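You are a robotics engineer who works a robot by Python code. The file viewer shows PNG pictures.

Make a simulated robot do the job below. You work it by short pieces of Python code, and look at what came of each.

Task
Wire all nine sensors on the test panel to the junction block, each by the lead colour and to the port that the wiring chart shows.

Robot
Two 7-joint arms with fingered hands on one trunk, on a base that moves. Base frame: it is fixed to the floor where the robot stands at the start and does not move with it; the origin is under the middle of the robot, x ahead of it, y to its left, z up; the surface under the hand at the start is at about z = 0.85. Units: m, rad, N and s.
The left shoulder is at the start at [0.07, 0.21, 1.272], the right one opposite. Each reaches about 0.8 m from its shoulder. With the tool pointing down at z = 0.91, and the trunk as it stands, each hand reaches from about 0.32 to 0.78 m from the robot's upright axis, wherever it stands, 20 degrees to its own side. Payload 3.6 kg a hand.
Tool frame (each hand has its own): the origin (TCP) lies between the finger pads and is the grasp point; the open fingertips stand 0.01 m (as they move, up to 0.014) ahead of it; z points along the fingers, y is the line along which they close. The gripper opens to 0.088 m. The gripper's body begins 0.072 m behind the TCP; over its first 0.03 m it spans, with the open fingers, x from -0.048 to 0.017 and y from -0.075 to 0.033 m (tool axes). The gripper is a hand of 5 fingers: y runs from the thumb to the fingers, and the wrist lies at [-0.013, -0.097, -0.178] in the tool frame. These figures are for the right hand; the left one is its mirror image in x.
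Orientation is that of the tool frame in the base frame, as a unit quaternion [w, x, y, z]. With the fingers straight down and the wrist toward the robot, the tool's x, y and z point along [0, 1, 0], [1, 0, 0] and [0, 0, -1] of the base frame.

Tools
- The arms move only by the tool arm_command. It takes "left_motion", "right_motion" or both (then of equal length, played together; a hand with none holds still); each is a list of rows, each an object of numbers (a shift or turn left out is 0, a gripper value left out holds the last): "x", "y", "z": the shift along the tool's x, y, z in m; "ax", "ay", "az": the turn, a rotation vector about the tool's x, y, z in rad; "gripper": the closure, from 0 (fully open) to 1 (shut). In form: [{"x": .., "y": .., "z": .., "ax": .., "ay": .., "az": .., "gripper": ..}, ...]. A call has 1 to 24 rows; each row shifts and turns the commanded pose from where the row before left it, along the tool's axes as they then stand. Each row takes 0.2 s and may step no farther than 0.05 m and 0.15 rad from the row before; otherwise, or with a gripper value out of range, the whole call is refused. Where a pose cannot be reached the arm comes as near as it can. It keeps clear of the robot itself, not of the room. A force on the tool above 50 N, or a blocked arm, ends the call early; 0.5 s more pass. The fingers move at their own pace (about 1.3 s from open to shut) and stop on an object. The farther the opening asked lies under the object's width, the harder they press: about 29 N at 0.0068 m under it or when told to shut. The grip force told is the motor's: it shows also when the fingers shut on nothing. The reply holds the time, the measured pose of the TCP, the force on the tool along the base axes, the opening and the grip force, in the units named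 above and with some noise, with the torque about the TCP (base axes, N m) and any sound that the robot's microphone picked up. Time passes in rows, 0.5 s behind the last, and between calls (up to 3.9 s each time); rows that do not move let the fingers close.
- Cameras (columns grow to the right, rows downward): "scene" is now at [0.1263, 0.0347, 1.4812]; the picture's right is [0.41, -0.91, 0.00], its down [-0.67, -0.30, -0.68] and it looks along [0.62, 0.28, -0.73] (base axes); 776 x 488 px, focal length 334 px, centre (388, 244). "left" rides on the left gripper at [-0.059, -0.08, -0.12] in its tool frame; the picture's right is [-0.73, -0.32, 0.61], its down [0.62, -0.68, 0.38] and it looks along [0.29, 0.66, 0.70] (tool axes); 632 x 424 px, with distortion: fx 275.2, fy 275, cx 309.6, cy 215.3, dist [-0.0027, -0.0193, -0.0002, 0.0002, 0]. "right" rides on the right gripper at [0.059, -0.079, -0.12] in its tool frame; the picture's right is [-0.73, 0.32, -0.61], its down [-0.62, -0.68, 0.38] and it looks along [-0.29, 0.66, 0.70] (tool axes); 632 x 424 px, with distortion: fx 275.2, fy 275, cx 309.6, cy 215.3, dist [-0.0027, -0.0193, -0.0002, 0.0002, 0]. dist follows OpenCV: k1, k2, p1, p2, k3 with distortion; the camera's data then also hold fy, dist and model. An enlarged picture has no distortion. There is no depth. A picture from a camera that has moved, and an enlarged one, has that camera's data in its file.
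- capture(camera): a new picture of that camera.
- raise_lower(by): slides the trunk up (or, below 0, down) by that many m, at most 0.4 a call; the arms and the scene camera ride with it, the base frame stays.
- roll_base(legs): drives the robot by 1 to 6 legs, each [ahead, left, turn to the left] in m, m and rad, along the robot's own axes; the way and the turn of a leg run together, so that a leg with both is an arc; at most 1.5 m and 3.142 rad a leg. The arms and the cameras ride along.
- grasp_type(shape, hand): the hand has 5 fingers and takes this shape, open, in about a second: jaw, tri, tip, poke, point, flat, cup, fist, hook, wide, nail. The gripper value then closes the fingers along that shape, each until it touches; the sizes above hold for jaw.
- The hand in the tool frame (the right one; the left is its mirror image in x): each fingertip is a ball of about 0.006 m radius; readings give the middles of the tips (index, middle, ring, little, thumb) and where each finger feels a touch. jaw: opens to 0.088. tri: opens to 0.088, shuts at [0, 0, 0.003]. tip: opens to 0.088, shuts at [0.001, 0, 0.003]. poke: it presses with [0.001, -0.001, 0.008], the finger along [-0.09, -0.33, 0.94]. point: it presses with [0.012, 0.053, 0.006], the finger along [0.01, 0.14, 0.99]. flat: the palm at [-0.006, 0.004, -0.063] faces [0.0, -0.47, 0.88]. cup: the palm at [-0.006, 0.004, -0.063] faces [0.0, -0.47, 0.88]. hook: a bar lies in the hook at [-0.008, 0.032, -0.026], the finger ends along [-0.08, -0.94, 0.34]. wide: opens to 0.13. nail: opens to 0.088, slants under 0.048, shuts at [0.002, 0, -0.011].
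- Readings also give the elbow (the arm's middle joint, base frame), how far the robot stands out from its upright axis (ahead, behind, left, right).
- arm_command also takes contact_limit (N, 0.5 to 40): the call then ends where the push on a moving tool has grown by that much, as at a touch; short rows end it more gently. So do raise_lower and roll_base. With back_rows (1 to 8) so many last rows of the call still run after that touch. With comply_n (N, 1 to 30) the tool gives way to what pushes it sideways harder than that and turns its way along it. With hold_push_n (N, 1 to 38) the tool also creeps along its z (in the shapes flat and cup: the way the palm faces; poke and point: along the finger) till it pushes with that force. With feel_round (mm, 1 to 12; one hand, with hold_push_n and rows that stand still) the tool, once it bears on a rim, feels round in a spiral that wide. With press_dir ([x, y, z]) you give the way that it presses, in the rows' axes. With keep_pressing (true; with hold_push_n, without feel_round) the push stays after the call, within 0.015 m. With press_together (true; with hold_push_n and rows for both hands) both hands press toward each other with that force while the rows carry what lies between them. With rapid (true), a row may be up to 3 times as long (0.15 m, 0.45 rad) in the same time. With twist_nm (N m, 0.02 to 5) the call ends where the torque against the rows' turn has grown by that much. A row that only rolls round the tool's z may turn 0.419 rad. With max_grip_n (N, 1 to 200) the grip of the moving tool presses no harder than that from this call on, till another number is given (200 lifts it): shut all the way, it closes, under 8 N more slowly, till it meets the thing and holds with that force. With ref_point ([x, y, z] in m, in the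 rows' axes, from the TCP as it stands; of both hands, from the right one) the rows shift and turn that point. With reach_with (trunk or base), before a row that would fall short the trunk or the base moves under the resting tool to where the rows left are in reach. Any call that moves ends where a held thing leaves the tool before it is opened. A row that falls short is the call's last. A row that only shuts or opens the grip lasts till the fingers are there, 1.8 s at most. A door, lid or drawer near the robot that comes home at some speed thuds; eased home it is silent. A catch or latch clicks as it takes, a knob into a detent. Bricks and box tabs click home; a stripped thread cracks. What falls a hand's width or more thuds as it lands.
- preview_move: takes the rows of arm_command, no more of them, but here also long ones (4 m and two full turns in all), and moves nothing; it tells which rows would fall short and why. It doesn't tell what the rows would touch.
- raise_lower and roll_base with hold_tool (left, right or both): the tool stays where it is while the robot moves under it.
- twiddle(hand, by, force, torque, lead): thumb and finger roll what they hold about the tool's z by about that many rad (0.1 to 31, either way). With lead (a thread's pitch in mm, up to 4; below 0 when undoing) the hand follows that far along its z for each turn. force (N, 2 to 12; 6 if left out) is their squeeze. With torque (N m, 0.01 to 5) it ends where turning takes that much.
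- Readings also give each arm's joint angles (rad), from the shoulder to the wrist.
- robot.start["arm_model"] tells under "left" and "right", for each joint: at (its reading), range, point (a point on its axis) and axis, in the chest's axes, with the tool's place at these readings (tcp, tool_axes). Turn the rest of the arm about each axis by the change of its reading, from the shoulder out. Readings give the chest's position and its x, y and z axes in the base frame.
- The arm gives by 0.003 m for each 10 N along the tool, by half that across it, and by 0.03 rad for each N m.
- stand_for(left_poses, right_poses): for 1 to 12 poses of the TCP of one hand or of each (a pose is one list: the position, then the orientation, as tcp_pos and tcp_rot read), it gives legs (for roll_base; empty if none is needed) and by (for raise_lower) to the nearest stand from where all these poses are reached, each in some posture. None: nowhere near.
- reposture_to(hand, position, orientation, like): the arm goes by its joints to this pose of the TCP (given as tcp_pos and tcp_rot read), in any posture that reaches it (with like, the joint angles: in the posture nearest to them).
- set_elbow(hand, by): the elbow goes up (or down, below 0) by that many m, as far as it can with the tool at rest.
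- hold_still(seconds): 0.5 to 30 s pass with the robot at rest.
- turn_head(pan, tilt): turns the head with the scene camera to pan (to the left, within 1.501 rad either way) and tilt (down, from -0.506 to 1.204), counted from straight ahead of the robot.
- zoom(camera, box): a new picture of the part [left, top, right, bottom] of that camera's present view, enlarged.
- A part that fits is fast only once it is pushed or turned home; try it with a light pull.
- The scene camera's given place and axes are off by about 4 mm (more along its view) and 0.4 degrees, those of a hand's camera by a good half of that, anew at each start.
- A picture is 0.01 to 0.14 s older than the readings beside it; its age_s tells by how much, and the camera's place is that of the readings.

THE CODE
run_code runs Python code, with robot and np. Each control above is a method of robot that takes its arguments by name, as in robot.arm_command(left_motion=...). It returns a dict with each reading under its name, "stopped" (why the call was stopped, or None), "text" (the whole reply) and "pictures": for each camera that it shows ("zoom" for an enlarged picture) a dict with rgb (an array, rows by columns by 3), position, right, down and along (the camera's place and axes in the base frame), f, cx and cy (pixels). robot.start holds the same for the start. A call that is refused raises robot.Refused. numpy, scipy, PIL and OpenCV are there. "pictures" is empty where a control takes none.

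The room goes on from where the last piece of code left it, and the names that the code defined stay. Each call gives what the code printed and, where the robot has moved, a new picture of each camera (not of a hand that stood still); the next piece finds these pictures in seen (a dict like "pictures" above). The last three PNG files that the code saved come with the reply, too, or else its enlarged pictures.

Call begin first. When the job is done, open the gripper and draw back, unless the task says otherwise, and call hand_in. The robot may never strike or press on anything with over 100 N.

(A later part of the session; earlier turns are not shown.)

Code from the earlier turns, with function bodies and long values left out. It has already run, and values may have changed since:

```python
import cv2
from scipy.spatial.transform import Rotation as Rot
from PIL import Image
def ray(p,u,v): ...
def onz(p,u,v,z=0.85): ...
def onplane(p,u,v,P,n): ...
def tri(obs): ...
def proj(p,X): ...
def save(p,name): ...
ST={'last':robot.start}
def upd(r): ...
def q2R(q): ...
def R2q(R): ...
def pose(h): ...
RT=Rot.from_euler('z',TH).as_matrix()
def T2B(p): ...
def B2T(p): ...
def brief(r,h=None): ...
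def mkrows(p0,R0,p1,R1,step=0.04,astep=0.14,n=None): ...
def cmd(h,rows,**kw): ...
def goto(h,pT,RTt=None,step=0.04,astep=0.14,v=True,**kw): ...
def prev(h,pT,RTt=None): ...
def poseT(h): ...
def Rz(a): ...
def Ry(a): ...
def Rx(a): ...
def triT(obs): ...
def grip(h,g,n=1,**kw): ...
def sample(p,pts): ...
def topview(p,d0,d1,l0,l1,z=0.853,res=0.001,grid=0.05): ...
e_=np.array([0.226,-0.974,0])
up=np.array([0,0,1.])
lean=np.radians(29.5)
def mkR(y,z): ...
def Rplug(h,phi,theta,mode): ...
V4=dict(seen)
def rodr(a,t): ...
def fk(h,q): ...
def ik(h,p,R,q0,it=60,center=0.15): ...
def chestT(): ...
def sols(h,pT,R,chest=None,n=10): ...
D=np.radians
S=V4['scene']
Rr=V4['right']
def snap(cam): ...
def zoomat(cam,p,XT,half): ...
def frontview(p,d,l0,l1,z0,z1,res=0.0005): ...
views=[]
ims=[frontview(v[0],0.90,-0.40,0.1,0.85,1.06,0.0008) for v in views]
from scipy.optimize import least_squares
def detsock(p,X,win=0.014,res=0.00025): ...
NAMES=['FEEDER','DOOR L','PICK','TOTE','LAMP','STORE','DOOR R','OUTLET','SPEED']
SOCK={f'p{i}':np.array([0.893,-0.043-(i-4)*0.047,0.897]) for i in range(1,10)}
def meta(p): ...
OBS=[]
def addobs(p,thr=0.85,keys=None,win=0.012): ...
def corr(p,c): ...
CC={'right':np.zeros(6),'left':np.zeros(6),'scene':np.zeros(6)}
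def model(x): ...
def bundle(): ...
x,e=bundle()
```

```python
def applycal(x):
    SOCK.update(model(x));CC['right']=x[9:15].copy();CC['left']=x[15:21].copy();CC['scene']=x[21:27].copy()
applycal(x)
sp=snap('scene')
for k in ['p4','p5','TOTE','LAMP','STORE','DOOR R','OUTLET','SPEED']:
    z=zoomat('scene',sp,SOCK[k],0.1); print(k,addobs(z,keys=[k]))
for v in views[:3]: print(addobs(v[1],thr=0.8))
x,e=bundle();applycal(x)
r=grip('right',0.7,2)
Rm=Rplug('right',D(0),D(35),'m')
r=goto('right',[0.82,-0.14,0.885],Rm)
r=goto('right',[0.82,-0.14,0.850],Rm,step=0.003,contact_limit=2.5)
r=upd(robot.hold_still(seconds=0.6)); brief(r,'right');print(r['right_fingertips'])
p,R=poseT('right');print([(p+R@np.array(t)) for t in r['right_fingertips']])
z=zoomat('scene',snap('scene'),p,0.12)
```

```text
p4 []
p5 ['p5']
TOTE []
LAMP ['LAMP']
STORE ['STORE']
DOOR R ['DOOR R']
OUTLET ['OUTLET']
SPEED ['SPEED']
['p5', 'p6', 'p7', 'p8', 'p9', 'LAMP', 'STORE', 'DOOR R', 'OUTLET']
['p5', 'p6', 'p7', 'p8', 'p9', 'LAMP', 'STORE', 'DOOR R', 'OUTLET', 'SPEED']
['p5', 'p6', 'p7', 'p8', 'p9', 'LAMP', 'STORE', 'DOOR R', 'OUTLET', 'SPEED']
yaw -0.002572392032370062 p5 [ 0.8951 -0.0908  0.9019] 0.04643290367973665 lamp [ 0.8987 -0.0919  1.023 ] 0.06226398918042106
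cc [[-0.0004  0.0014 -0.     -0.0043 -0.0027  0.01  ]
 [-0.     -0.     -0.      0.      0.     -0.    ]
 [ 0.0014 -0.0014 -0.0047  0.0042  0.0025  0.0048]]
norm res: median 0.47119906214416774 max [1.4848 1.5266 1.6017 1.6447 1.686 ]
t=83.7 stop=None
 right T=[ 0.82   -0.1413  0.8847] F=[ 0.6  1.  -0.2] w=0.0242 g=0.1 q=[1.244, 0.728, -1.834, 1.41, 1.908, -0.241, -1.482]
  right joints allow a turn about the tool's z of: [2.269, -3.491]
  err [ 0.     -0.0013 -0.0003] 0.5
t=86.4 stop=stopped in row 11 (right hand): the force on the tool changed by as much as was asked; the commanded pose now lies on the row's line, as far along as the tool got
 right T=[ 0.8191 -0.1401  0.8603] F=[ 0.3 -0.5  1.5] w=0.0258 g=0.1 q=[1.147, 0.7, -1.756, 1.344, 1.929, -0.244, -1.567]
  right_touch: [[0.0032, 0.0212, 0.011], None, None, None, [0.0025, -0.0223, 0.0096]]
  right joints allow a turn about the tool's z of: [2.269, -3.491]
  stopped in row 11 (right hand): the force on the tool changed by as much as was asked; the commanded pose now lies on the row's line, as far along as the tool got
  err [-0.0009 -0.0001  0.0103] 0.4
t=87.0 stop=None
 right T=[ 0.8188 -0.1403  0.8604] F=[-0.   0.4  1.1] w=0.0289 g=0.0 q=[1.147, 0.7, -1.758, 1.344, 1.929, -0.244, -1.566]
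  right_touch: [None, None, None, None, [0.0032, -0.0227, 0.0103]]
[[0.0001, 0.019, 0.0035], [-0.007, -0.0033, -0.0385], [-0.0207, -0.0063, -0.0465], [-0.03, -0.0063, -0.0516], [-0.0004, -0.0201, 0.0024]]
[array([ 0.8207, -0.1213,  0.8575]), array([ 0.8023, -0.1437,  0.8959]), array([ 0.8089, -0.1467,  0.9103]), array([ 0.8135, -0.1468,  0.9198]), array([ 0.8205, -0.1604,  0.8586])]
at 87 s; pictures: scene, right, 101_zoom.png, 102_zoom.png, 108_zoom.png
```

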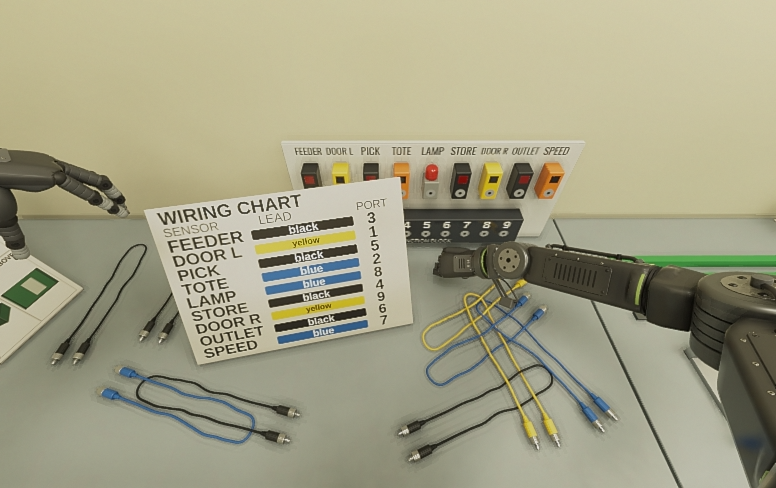

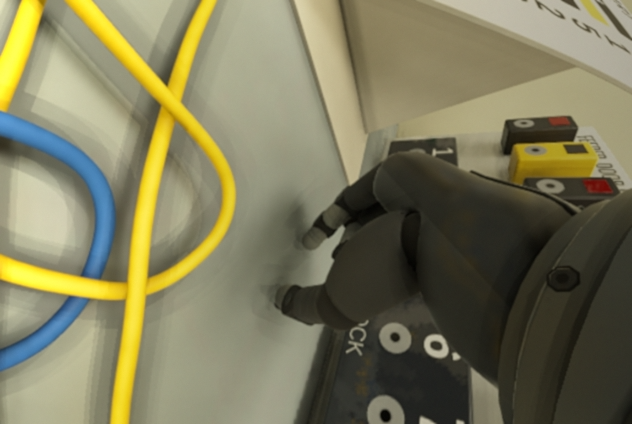

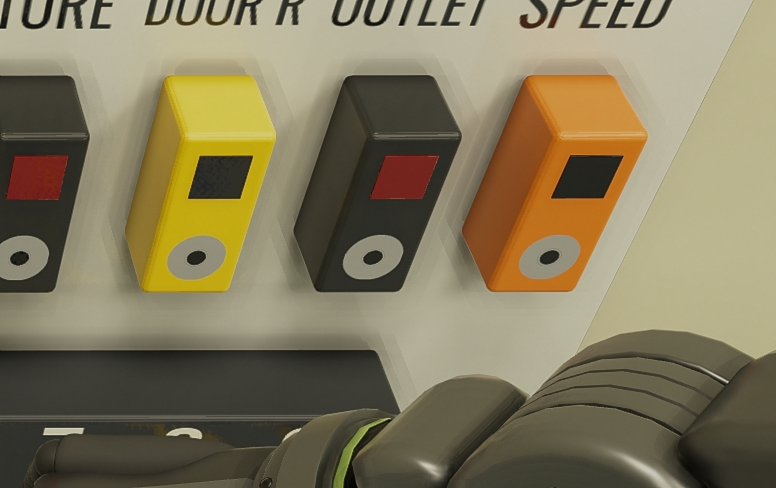

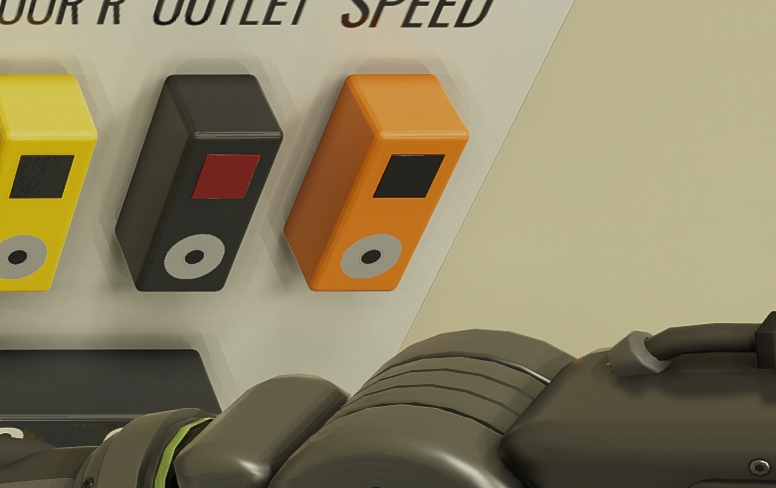

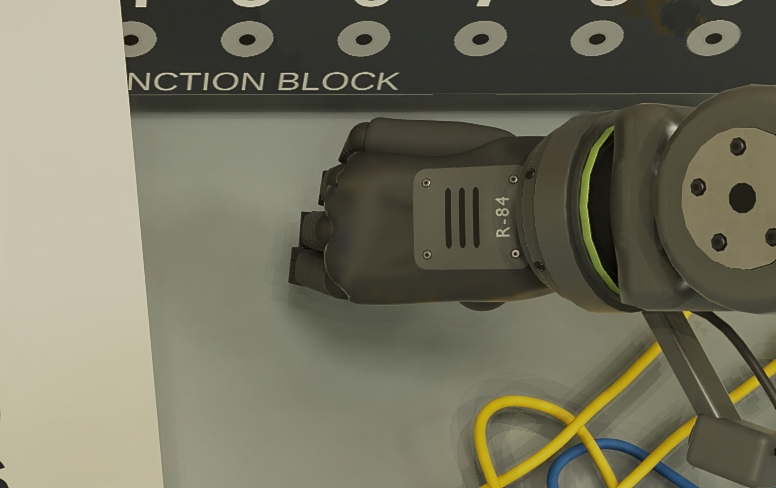

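```python
def C(p): return corr(p,CC[p['cam']]) if 'cam' in p and not p.get('corrected') else p
def snap(cam):
    p=robot.capture(camera=cam)['pictures'][cam]; p['cam']=cam; p['raw']=meta(p); p=corr(p,CC[cam]); p['corrected']=True; return p
def zoomat(cam,p,XT,half):
    X=T2B(XT);u,v=proj(p,X);dist=(X-p['position'])@p['along'];H,W=p['rgb'].shape[:2]
    if dist<0.02 or not(0<=u<W and 0<=v<H): return None
    hw=min(max(half*p['f']/dist,W/12),W/2);hh=hw*H/W
    u=np.clip(u,hw,W-hw);v=np.clip(v,hh,H-hh)
    z=robot.zoom(camera=cam,box=[float(u-hw),float(v-hh),float(u+hw),float(v+hh)])['pictures']['zoom'];z['cam']=cam
    z['raw']=meta(z);z=corr(z,CC[cam]);z['corrected']=True
    return z
ZT=0.851
r=goto('right',[0.80,-0.14,0.93],Rm)
r=goto('right',[0.79,-0.25,0.93],Rplug('right',D(-45),D(35),'m'))
print(B2T(r['right_elbow']))
upd(robot.hold_still(seconds=0.5))
p=snap('right');z=zoomat('right',p,[0.80,-0.29,0.858],0.08)
Image.fromarray(topview(z,0.74,0.87,-0.35,-0.22,z=ZT+0.0075,res=0.00016,grid=0.01)).save('t.png')
```

```text
t=88.6 stop=None
 right T=[ 0.8003 -0.1388  0.93  ] F=[1.  0.2 0.2] w=0.0292 g=0.0 q=[1.497, 0.775, -2.077, 1.609, 1.721, -0.162, -1.121]
  right joints allow a turn about the tool's z of: [0.0, -3.491]
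  err [0.0003 0.0012 0.    ] 0.4
t=90.9 stop=None
 right T=[ 0.7915 -0.2507  0.933 ] F=[-0.9 -0.7  1.2] w=0.0292 g=0.0 q=[0.998, 0.991, -1.445, 1.833, 0.358, -0.784, 0.314]
  right joints allow a turn about the tool's z of: [2.094, -2.618]
  err [ 0.0015 -0.0007  0.003 ] 0.3
[ 0.4564 -0.4493  1.1724]
at 91 s; pictures: scene, right, t.png
```

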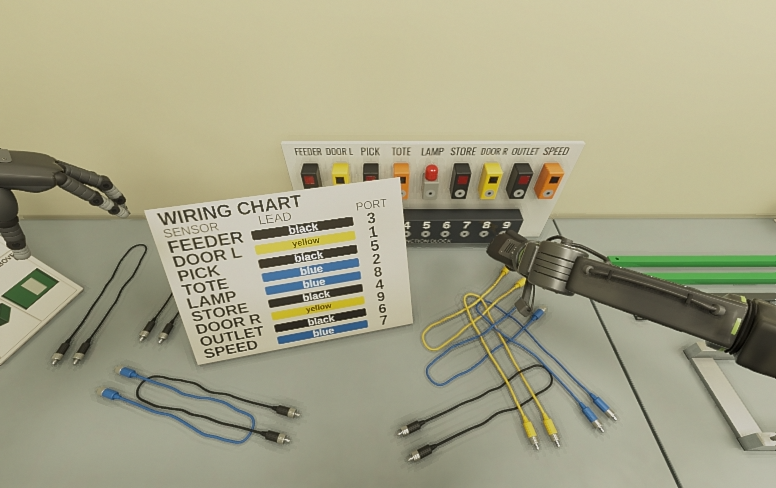

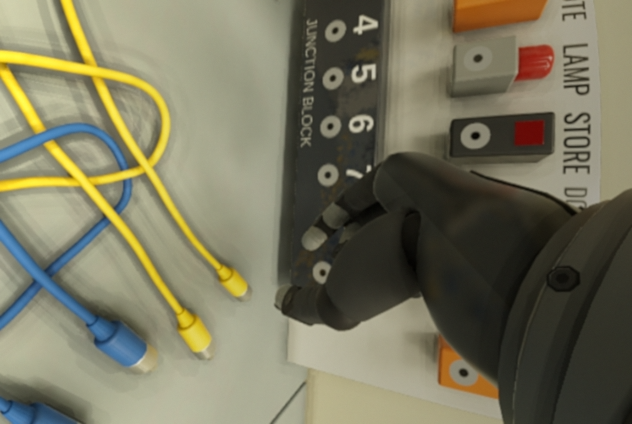

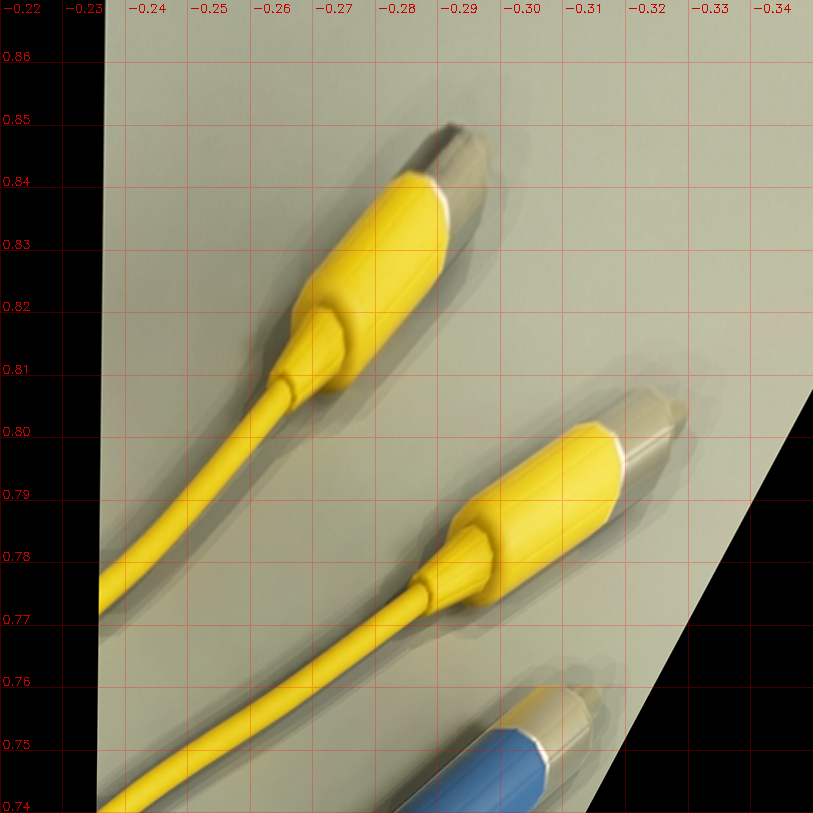

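```python
def settle(h,pT,R=None,n=2,tol=0.0006):
    """correct the rest error after a move"""
    for i in range(n):
        p,R0=poseT(h)
        if np.linalg.norm(p-pT)<tol and (R is None or np.linalg.norm(Rot.from_matrix(R0.T@R).as_rotvec())<0.006): break
        goto(h,pT,R,v=False)
    return poseT(h)[0]-pT
def tips(h):
    p,R=poseT(h);return [(p+R@np.array(t)).round(4) for t in ST['last'][h+'_fingertips']]
def hover(h,G,phi,th=35,dz=0.03):
    R=Rplug(h,D(phi),D(th),'m');p=np.array([G[0],G[1],0.858])-0.003*R[:,2];p[2]=0.8605+dz
    r=goto(h,p,R,v=False); 
    if r['stopped'] or any('out of reach' in k for k in r): brief(r,h)
    print('hover err',settle(h,p,R))
    return p,R
def down(h,p,R):
    r=goto(h,[p[0],p[1],0.872],R,step=0.006,contact_limit=4,v=False)
    if r['stopped']: brief(r,h); return r
    r=goto(h,[p[0],p[1],0.857],R,step=0.002,contact_limit=2,v=False); brief(r,h)
    return r
r=grip('right',0.68,2)
p,R=hover('right',[0.8247,-0.2795],-36)
r=down('right',p,R)
print(poseT('right')[0]-p,tips('right'))
c=snap('right');z=zoomat('right',c,poseT('right')[0],0.05)
```

```text
hover err [-0.0011 -0.0011 -0.0001]
t=97.9 stop=stopped in row 8 (right hand): the force on the tool changed by as much as was asked; the commanded pose now lies on the row's line, as far along as the tool got
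 right T=[ 0.8233 -0.2793  0.8599] F=[-0.8 -0.6  0.3] w=0.0271 g=0.0 q=[0.96, 0.908, -1.517, 1.464, 0.469, -0.375, 0.08]
  right_touch: [[0.002, 0.0227, 0.0109], None, None, None, None]
  right joints allow a turn about the tool's z of: [2.967, -0.175]
  stopped in row 8 (right hand): the force on the tool changed by as much as was asked; the commanded pose now lies on the row's line, as far along as the tool got
[ 0.     -0.0008 -0.0306] [array([ 0.8374, -0.2642,  0.8573]), array([ 0.8081, -0.2725,  0.8955]), array([ 0.8117, -0.2788,  0.9099]), array([ 0.8155, -0.2816,  0.9194]), array([ 0.8114, -0.2961,  0.8583])]
at 98 s; pictures: scene, right, 123_zoom.png
```

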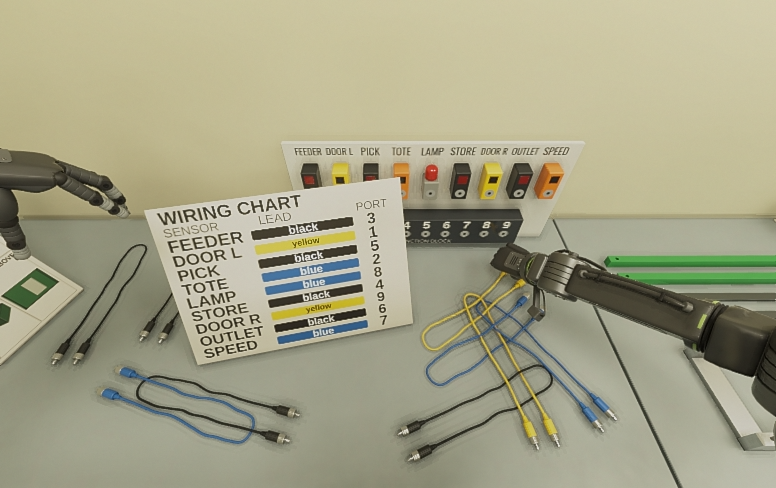

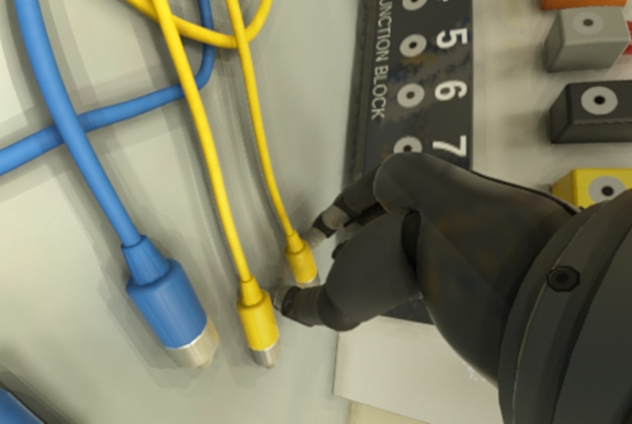

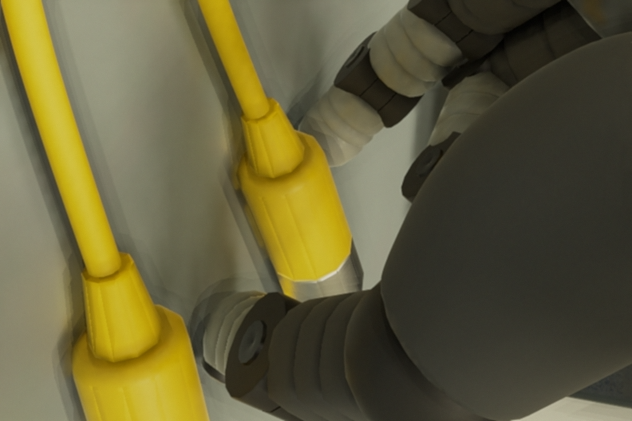

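```python
p,R=poseT('right')
goto('right',p+[0,0,0.0006],R,v=False)
r=grip('right',1.0,3,max_grip_n=25); brief(r,'right');print(r['right_fingertips'])
r=goto('right',p+[0,0,0.04],R,step=0.008)
r=upd(robot.hold_still(seconds=1.0)); brief(r,'right');print(r['right_fingertips'])
c=snap('right');z=zoomat('right',c,poseT('right')[0],0.05)
```

```text
t=100.5 stop=None
 right T=[ 0.8234 -0.2794  0.8595] F=[-0.2  0.   0.4] w=0.0101 g=24.8 q=[0.96, 0.908, -1.517, 1.463, 0.469, -0.375, 0.08]
  right_touch: [[0.0001, 0.0088, 0.0019], None, None, None, [-0.0002, -0.0033, 0.0019]]
  right joints allow a turn about the tool's z of: [2.967, -0.175]
[[0.0005, 0.0127, 0.0025], [-0.0068, -0.0031, -0.0451], [-0.021, -0.0062, -0.0506], [-0.0295, -0.0055, -0.0574], [-0.0003, -0.0073, 0.0023]]
t=102.3 stop=None
 right T=[ 0.8238 -0.2806  0.8994] F=[-0.8 -0.1 -0.8] w=0.01 g=24.6 q=[1.051, 0.969, -1.541, 1.573, 0.567, -0.443, 0.031]
  right_touch: [[0.0, 0.009, 0.0021], None, None, None, [0.0007, -0.0046, 0.0026]]
  right joints allow a turn about the tool's z of: [2.618, -3.316]
  err [ 0.0005 -0.0013 -0.0005] 0.2
t=103.4 stop=None
 right T=[ 0.8238 -0.2804  0.8994] F=[0.  0.1 0.1] w=0.01 g=24.5 q=[1.051, 0.969, -1.543, 1.573, 0.567, -0.442, 0.031]
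  right_touch: [[-0.0009, 0.0093, 0.0024], None, None, None, [-0.0003, -0.0044, 0.0019]]
[[0.0005, 0.0127, 0.0025], [-0.0073, -0.0016, -0.0497], [-0.0213, -0.0042, -0.054], [-0.0315, -0.0044, -0.0592], [-0.0003, -0.0073, 0.0023]]
at 103 s; pictures: scene, right, 130_zoom.png
```

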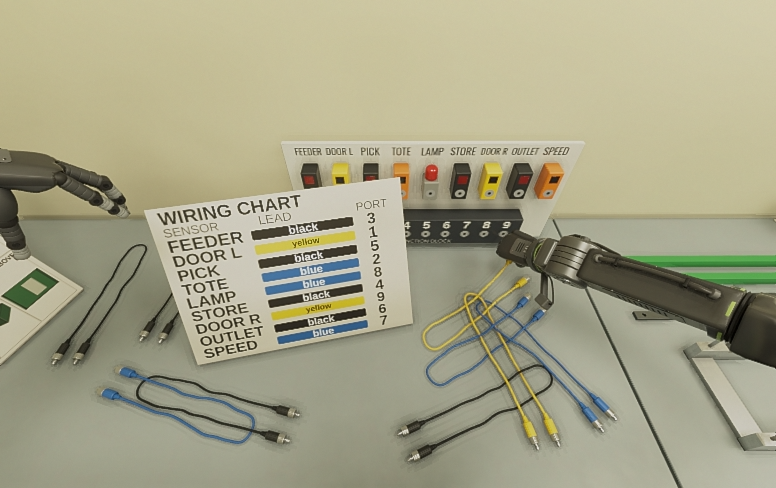

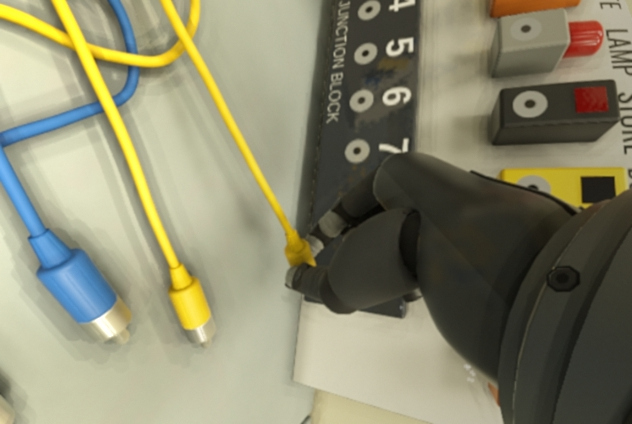

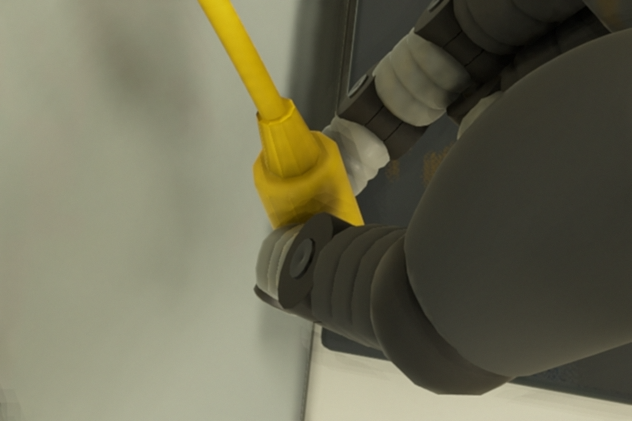

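```python
r=upd(robot.grasp_type(shape='fist',hand='left'));print(r['left_fingertips'])
CAMT={'left':dict(p=np.array([-0.059,-0.08,-0.12]),R=Rot.from_matrix(np.array([[-0.73,-0.32,0.61],[0.62,-0.68,0.38],[0.29,0.66,0.70]]).T).as_matrix()),
      'right':dict(p=np.array([0.059,-0.079,-0.12]),R=Rot.from_matrix(np.array([[-0.73,0.32,-0.61],[-0.62,-0.68,0.38],[-0.29,0.66,0.70]]).T).as_matrix())}
def lookposes(h,camT,tgt,uv=(420,170),rolls=range(0,360,20)):
    out=[];ct=CAMT[h]
    dcam=np.array([(uv[0]-309.6)/275,(uv[1]-215.3)/275,1]);dt=ct['R']@dcam;dt/=np.linalg.norm(dt)
    w=np.array(tgt)-camT;w/=np.linalg.norm(w)
    R0=Rot.align_vectors([w],[dt])[0].as_matrix()
    for a in rolls:
        R=Rot.from_rotvec(w*D(a)).as_matrix()@R0;p=camT-R@ct['p'];out.append((a,p,R))
    return out
camT=np.array([0.70,-0.09,0.97]);tgt=np.array([0.86,-0.28,0.90])
for a,p,R in lookposes('left',camT,tgt):
    wr=p+R@[0.013,-0.097,-0.178]
    if p[2]<0.9 or wr[2]<0.93: continue
    o=sols('left',p,R,n=6)
    print(a,'tcp',p.round(3),'wrist',wr.round(3),[(q.round(1),round(m,2),el.round(2)) for q,m,el in o[:1]])
```

```text
[[-0.0054, -0.0052, -0.0455], [0.0083, -0.0051, -0.0462], [0.0216, -0.0094, -0.0498], [0.0327, -0.0088, -0.0508], [-0.0187, 0.0172, -0.0169]]
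60 tcp [ 0.832 -0.142  0.906] wrist [0.714 0.002 0.987] [(array([ 1.1,  0.1, -1.7,  1. ,  2.3,  0.3, -0.8]), np.float64(0.51), array([0.56, 0.21, 1.11]))]
80 tcp [ 0.84  -0.144  0.93 ] wrist [ 0.715 -0.006  1.01 ] [(array([ 0.9,  0.1, -1.3,  1.1, -0.3, -0.2,  1.1]), np.float64(0.5), array([0.53, 0.21, 1.08]))]
100 tcp [ 0.842 -0.151  0.954] wrist [ 0.709 -0.018  1.03 ] [(array([ 0.9,  0.1, -1.3,  1.2, -0.3, -0.2,  0.8]), np.float64(0.51), array([0.54, 0.21, 1.09]))]
120 tcp [ 0.837 -0.164  0.975] wrist [ 0.698 -0.033  1.045] [(array([ 0.9,  0.1, -1.3,  1.2, -0.2, -0.3,  0.3]), np.float64(0.48), array([0.53, 0.21, 1.08]))]
140 tcp [ 0.826 -0.179  0.992] wrist [ 0.682 -0.049  1.053] [(array([ 1. ,  0.1, -1.5,  1.3, -0.4, -0.3,  0.4]), np.float64(0.49), array([0.55, 0.21, 1.11]))]
160 tcp [ 0.81  -0.196  1.001] wrist [ 0.664 -0.065  1.053] [(array([ 0.7, -0. , -1.1,  1.3,  0. , -0.3, -0.8]), np.float64(0.4), array([0.51, 0.18, 1.05]))]
180 tcp [ 0.791 -0.213  1.002] wrist [ 0.645 -0.078  1.045] [(array([ 0.8,  0. , -1.3,  1.3, -0.2, -0.3, -0.8]), np.float64(0.41), array([0.52, 0.18, 1.06]))]
200 tcp [ 0.771 -0.226  0.995] wrist [ 0.628 -0.087  1.031] [(array([ 0.9,  0. , -1.5,  1.3, -0.4, -0.4, -0.8]), np.float64(0.42), array([0.53, 0.18, 1.08]))]
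220 tcp [ 0.753 -0.236  0.98 ] wrist [ 0.615 -0.09   1.011] [(array([ 0.8, -0. , -1.4,  1.3, -0.3, -0.3, -1.3]), np.float64(0.4), array([0.51, 0.18, 1.05]))]
240 tcp [ 0.739 -0.24   0.959] wrist [ 0.608 -0.088  0.988] [(array([ 0.8, -0. , -1.5,  1.3, -0.5, -0.3, -1.5]), np.float64(0.4), array([0.51, 0.18, 1.06]))]
260 tcp [ 0.731 -0.239  0.936] wrist [ 0.607 -0.081  0.965] [(array([ 0.3, -0.2, -0.7,  1.2, -2.5,  0.4, -0.7]), np.float64(0.17), array([0.4 , 0.12, 1.  ]))]
280 tcp [ 0.729 -0.232  0.912] wrist [ 0.612 -0.069  0.945] [(array([ 0.3, -0.2, -0.7,  1.1, -2.4,  0.3, -1.1]), np.float64(0.2), array([0.4 , 0.13, 0.99]))]
at 105 s; pictures: scene, left
```

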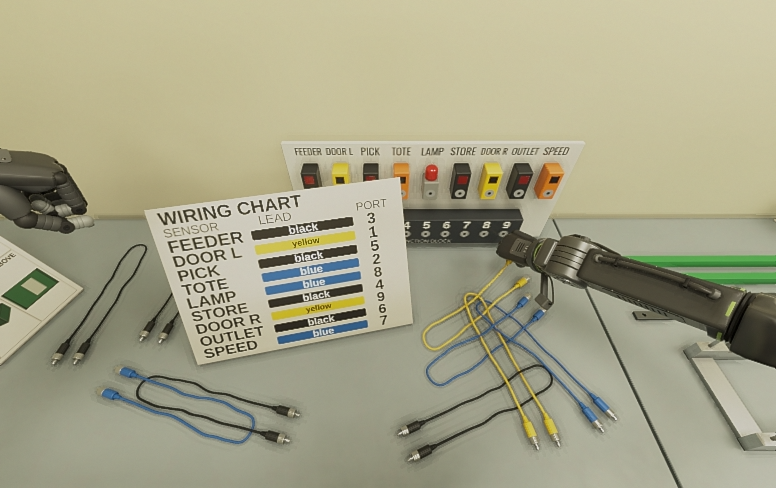

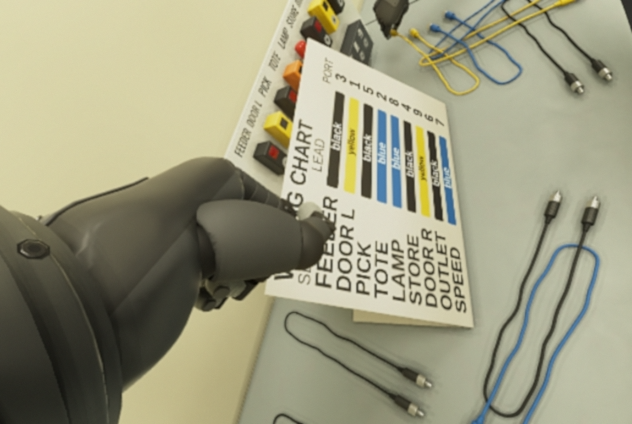

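```python
CH=dict(BR=np.array([0.687,-0.053,0.852]),e=e_.copy())
def boxd(P,lo,hi):
    d=np.maximum(np.maximum(lo-P,P-hi),0);return np.linalg.norm(d,axis=1)
def obst(P):
    out={}
    out['table']=P[:,2]-0.851
    out['wall']=0.98-P[:,0]
    out['block']=boxd(P,np.array([0.895,-0.315,0.85]),np.array([0.98,0.135,0.95]))
    out['sens']=boxd(P,np.array([0.898,-0.36,1.005]),np.array([0.98,0.175,1.085]))
    out['panel']=boxd(P,np.array([0.93,-0.385,0.85]),np.array([0.98,0.21,1.125]))
    e=CH['e'];n=np.array([-e[1],e[0],0]);s=np.sin(lean)*n+np.cos(lean)*up;y=np.cos(lean)*n-np.sin(lean)*up
    Q=(P-CH['BR'])@np.array([-e,s,y]).T
    out['chart']=boxd(Q,np.array([0,0,0.]),np.array([0.42,0.30,0.003]))
    e=np.array([0.956,-0.294,0]);n=np.array([0.294,0.956,0]);s=np.sin(lean)*n+np.cos(lean)*up;y=np.cos(lean)*n-np.sin(lean)*up
    Q=(P-np.array([0.76,0.68,0.852]))@np.array([-e,s,y]).T
    out['mailer']=boxd(Q,np.array([0,0,0.]),np.array([0.42,0.30,0.003]))
    out['nbr']=boxd(P,np.array([0.4,-1.5,0.85]),np.array([0.9,-0.48,0.93]))
    return out
def spheres(h,q):
    c,Rc=chestT();p,R,ax,pt=fk(h,q);p=Rc@p+c;R=Rc@R;pt=pt@Rc.T+c;sx=1 if h=='right' else -1
    S=[(pt[2]*(1-t)+pt[3]*t,0.065) for t in (0.5,1)]+[(pt[3]*(1-t)+pt[5]*t,0.05) for t in (0.25,0.5,0.75,1)]
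    for v,r in (([-0.013,-0.097,-0.178],0.045),([-0.013,-0.065,-0.135],0.04),([-0.013,-0.03,-0.09],0.035),([-0.013,0.005,-0.065],0.033),([0,0.04,-0.04],0.015),([-0.035,0.035,-0.045],0.013),([0.059,-0.079,-0.125],0.025),([0,-0.04,-0.04],0.014)):
        S.append((p+R@(np.array(v)*[sx,1,1]),r))
    return np.array([s[0] for s in S]),np.array([s[1] for s in S])
def clear(h,q,other=True):
    P,rad=spheres(h,q);o={k:float((v-rad).min()) for k,v in obst(P).items()}
    if other:
        h2='left' if h=='right' else 'right';P2,r2=spheres(h2,ST['last'][h2+'_joint angles'])
        o['arm']=float((np.linalg.norm(P[:,None]-P2[None],axis=2)-rad[:,None]-r2[None]).min())
    k=min(o,key=o.get);return round(o[k],3),k
def qnow(h): return np.array(ST['last'][h+'_joint angles'])
def pathclear(h,q1,q0=None):
    q0=qnow(h) if q0 is None else q0
    return min(clear(h,q0+(q1-q0)*t) for t in np.linspace(0,1,21)[1:])
def iknear(h,pT,R,q0=None):
    c,Rc=chestT();return ik(h,Rc.T@(np.array(pT)-c),Rc.T@R,qnow(h) if q0 is None else q0,center=0.05)
def repost(h,pT,R,q):
    r=upd(robot.reposture_to(hand=h,position=[float(v) for v in T2B(pT)],orientation=R2q(RT@R),like=[float(v) for v in q]));brief(r,h);return r
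a,pL,RL=lookposes('left',camT,tgt,rolls=[140])[0]
p1=pL+[-0.14,0.1,0.1]
for q,m,el in sols('left',p1,RL,n=14): print(q.round(2),round(m,2),el.round(2),pathclear('left',q))
print(qnow('left'))
```

```text
[ 0.53  0.38 -0.98  2.22  0.12 -0.84 -0.54] 0.3 [0.45 0.3  1.03] (-0.013, 'chart')
[ 0.12 -0.05 -0.57  2.22 -2.82  0.98  1.83] 0.05 [0.35 0.18 0.97] (0.016, 'chart')
[-0.445  1.475  0.871  2.014  1.92  -1.388 -0.37 ]
at 105 s; pictures: none, as the robot has not moved
```

```python
def linclear(h,pT,R,n=10):
    p0,R0=poseT(h);q=qnow(h);rv=Rot.from_matrix(R0.T@R).as_rotvec();out=[];mg=9;er=0
    for t in np.linspace(0,1,n+1)[1:]:
        q,e,m,_=iknear(h,p0+(np.array(pT)-p0)*t,R0@Rot.from_rotvec(rv*t).as_matrix(),q);out.append(clear(h,q));mg=min(mg,m);er=max(er,e)
    return min(out),round(mg,2),round(er,4),q.round(2)
p0=np.array([0.62,0.05,1.18])
print(linclear('left',p0,RL)); prev('left',p0,RL)
```

```text
((0.145, 'chart'), np.float64(0.0), np.float64(0.1238), array([-0.78,  2.28,  0.59,  2.51, -0.39, -0.82,  1.09]))
left hand would fall short: row 4, 5, 6, 7, 8 (row 4: joint 4 at its end (1 is at the shoulder); short by 0.015 m and 0.07 rad; the last pose is in reach with the trunk moved by -0.2 m; with reach_with the robot looks for a place from which the rows are in reach)
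left fingertips at the last pose, as now bent (base frame): [[0.536, 0.225, 1.193], [0.54, 0.23, 1.204], [0.541, 0.236, 1.217], [0.544, 0.24, 1.227], [0.561, 0.202, 1.175]]
at 105 s; pictures: scene
```

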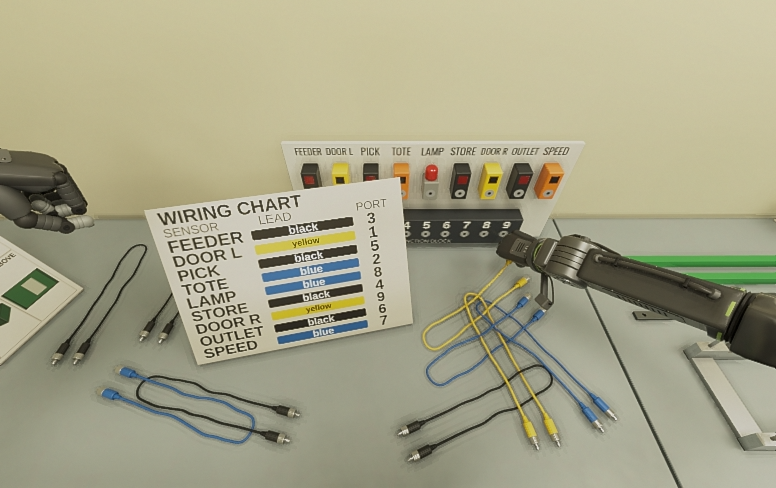

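```python
qL=sols('left',pL,RL,n=14)
print([(q.round(2),round(m,2),el.round(2),clear('left',q)) for q,m,el in qL])
for pm in ([0.72,-0.05,1.2],[0.72,-0.1,1.15],[0.70,-0.12,1.10]):
    print(pm)
    for q,m,el in sols('left',pm,RL,n=14): print('  ',q.round(2),round(m,2),el.round(2),pathclear('left',q),pathclear('left',qL[0][0],q))
```

```text
[(array([ 0.84,  0.05, -1.23,  1.26, -0.11, -0.3 , -0.17]), np.float64(0.45), array([0.53, 0.2 , 1.07]), (0.031, 'arm')), (array([ 0.69, -0.02, -0.99,  1.26,  0.22, -0.31, -0.76]), np.float64(0.38), array([0.5 , 0.18, 1.04]), (0.031, 'arm')), (array([ 0.48, -0.22, -0.61,  1.26, -2.59,  0.43,  1.61]), np.float64(0.18), array([0.45, 0.13, 1.02]), (0.031, 'arm'))]
[0.72, -0.05, 1.2]
   [ 1.02  0.53 -1.03  2.24  0.43 -0.92 -0.31] 0.27 [0.54 0.34 1.14] (0.027, 'chart') (0.031, 'arm')
   [ 0.63  0.19 -0.62  2.24 -2.66  1.16  2.3 ] 0.2 [0.49 0.25 1.04] (0.102, 'chart') (0.031, 'arm')
[0.72, -0.1, 1.15]
   [ 0.88  0.36 -1.09  2.13  0.22 -0.9  -0.34] 0.39 [0.53 0.29 1.09] (-0.013, 'chart') (0.031, 'arm')
   [ 1.29  0.47 -1.5   2.13  0.09 -0.84  0.19] 0.39 [0.57 0.32 1.19] (-0.006, 'chart') (0.031, 'arm')
   [ 0.45  0.   -0.66  2.13 -2.83  1.06  2.13] 0.03 [0.45 0.19 1.01] (0.04, 'chart') (0.031, 'arm')
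[0.7, -0.12, 1.1]
   [ 0.82  0.34 -1.22  2.1   0.01 -0.85 -0.22] 0.42 [0.52 0.29 1.07] (-0.017, 'chart') (0.031, 'arm')
at 105 s; pictures: none, as the robot has not moved
```

```python
pm=[0.72,-0.03,1.28]
q,e,m,_=iknear('left',pm,RL,np.array([1.02,0.53,-1.03,2.24,0.43,-0.92,-0.31]));print(q,e,m,pathclear('left',q))
if pathclear('left',q)[0]>0.06:
    r=repost('left',pm,RL,q)
    print(linclear('left',pL+[-0.06,0.04,0.03],RL))
```

```text
[ 1.3843  0.6403 -1.1136  2.2409  0.6678 -0.9118 -0.1677] 2.682407112105965e-16 0.27235258136930174 (0.081, 'chart')
t=109.3 stop=None
 left T=[ 0.72   -0.0311  1.2788] F=[ 0.2  0.  -0.6] w=0.0803 g=0.1 q=[1.756, 0.714, -1.501, 2.251, 0.567, -0.747, 0.178]
  right_touch: [[-0.0004, 0.0087, 0.0016], None, None, None, [0.0001, -0.0038, 0.0022]]
((0.06, 'chart'), np.float64(0.28), np.float64(0.0), array([ 0.74,  0.25, -1.2 ,  1.71, -0.05, -0.53, -0.26]))
at 109 s; pictures: scene, left
```

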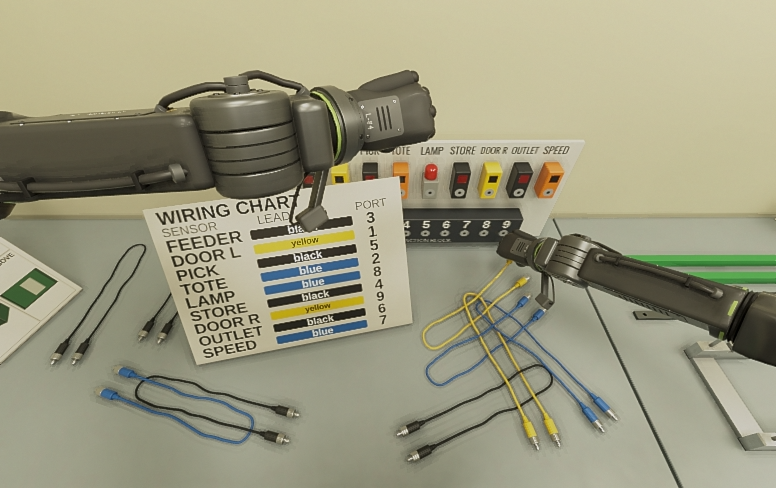

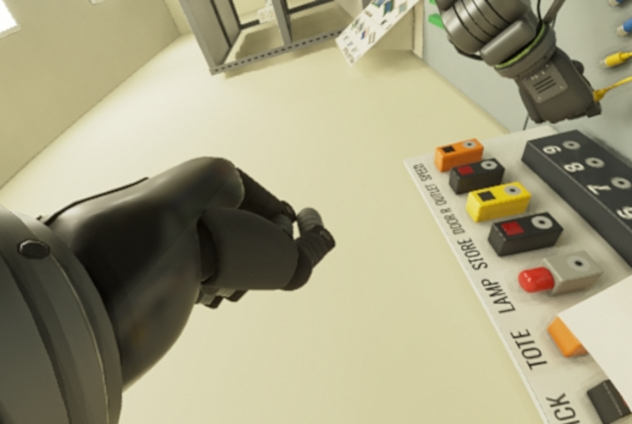

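```python
def addraw(p,**kw):
    q={**p['raw'],'rgb':p['rgb'],'cam':p['cam']};q.pop('raw',None)
    n=len(OBS);got=addobs(p,**kw)
    for i in range(n,len(OBS)): OBS[i]=({k:v for k,v in p['raw'].items() if k!='raw'},OBS[i][1],OBS[i][2])
    return got
print(addraw(snap('left')))
r=goto('left',[0.74,-0.09,1.14],RL);upd(robot.hold_still(seconds=0.5));print(addraw(snap('left')))
r=goto('left',pL+[-0.06,0.04,0.02],RL);upd(robot.hold_still(seconds=0.5));print(addraw(snap('left')))
print(clear('left',qnow('left')))
r=goto('right',[0.835,-0.2766,0.904],Rm,step=0.01,astep=0.07)
print(clear('left',qnow('left')))
upd(robot.hold_still(seconds=0.5))
x,e=bundle();applycal(x)
cl=snap('left');zl=zoomat('left',cl,[0.86,-0.2766,0.902],0.07)
```

```text
['p8', 'p9', 'LAMP', 'STORE', 'DOOR R', 'OUTLET', 'SPEED']
t=110.6 stop=None
 left T=[ 0.7405 -0.0898  1.1403] F=[-0.5  0.1 -0.4] w=0.0803 g=0.0 q=[1.326, 0.503, -1.564, 2.08, 0.03, -0.756, 0.272]
  right_touch: [[0.0, 0.0092, 0.0017], None, None, None, [0.0003, -0.004, 0.0018]]
  left joints allow a turn about the tool's z of: [1.222, -1.92]
  err [0.0005 0.0002 0.0003] 0.2
['p5', 'p6', 'p7', 'p8', 'p9', 'LAMP', 'STORE', 'DOOR R', 'OUTLET', 'SPEED']
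t=112.6 stop=None
 left T=[ 0.7652 -0.1391  1.0119] F=[ 0.1 -0.3 -0.1] w=0.0803 g=0.0 q=[1.016, 0.295, -1.566, 1.682, -0.346, -0.574, 0.353]
  right_touch: [[0.0011, 0.0097, 0.0018], None, None, None, [0.0009, -0.0048, 0.0025]]
  left joints allow a turn about the tool's z of: [1.222, -1.222]
  err [-0.0009 -0.      0.0003] 0.3
['p5', 'p6', 'p7', 'p8', 'p9', 'STORE', 'DOOR R', 'SPEED']
(0.058, 'chart')
t=116.2 stop=None
 right T=[ 0.8345 -0.2762  0.9038] F=[1.1 0.1 0.5] w=0.0105 g=25.2 q=[1.66, 0.716, -2.571, 1.241, 0.522, 0.476, 0.225]
  right_touch: [[0.0009, 0.0088, 0.0016], None, None, None, [0.0005, -0.0048, 0.0016]]
  right joints allow a turn about the tool's z of: [0.698, -2.618]
  err [-0.0005  0.0004 -0.0002] 0.2
(0.059, 'chart')
yaw -0.0009122876453024712 p5 [ 0.8946 -0.0911  0.9023] 0.046353035703357 lamp [ 0.8984 -0.0919  1.023 ] 0.062240336100621414
cc [[-0.0004  0.0016 -0.0001 -0.0037 -0.0022  0.009 ]
 [ 0.0041  0.0001 -0.0021  0.0024  0.0014  0.0037]
 [ 0.0013 -0.0015 -0.0039  0.0038  0.0031  0.0037]]
norm res: median 0.7162480123864038 max [1.6412 1.6438 1.6704 1.7713 1.7812]
at 117 s; pictures: scene, right, left, 148_zoom.png
```

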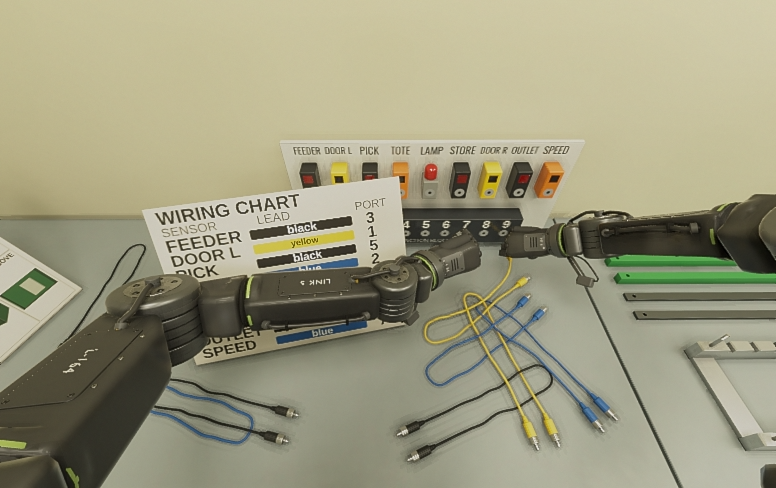

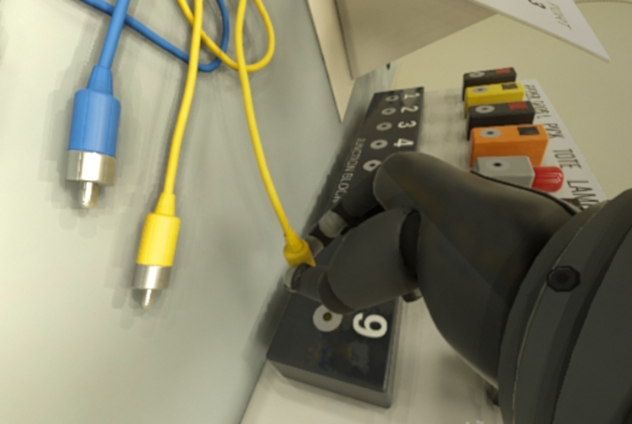

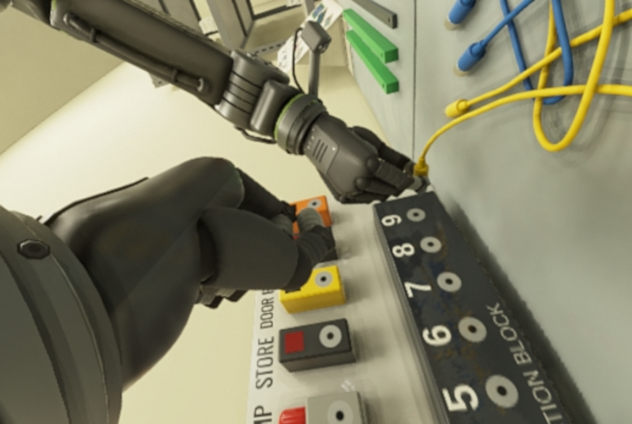

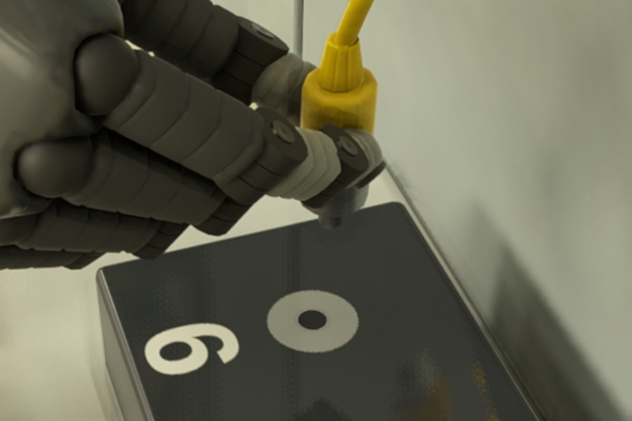

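```python
cr=snap('right');zr=zoomat('right',cr,poseT('right')[0],0.04)
z=zoomat('right',cr,[0.74,-0.29,0.858],0.04)
Image.fromarray(topview(z,0.71,0.78,-0.335,-0.265,z=ZT+0.007,res=0.0001,grid=0.01)).save('t.png')
sp=snap('scene');z=zoomat('scene',sp,[0.47,-0.03,0.858],0.04)
Image.fromarray(topview(z,0.425,0.51,-0.08,0.03,z=ZT+0.007,res=0.000125,grid=0.01)).save('t2.png')
```

```text
at 117 s; pictures: t.png, t2.png
```

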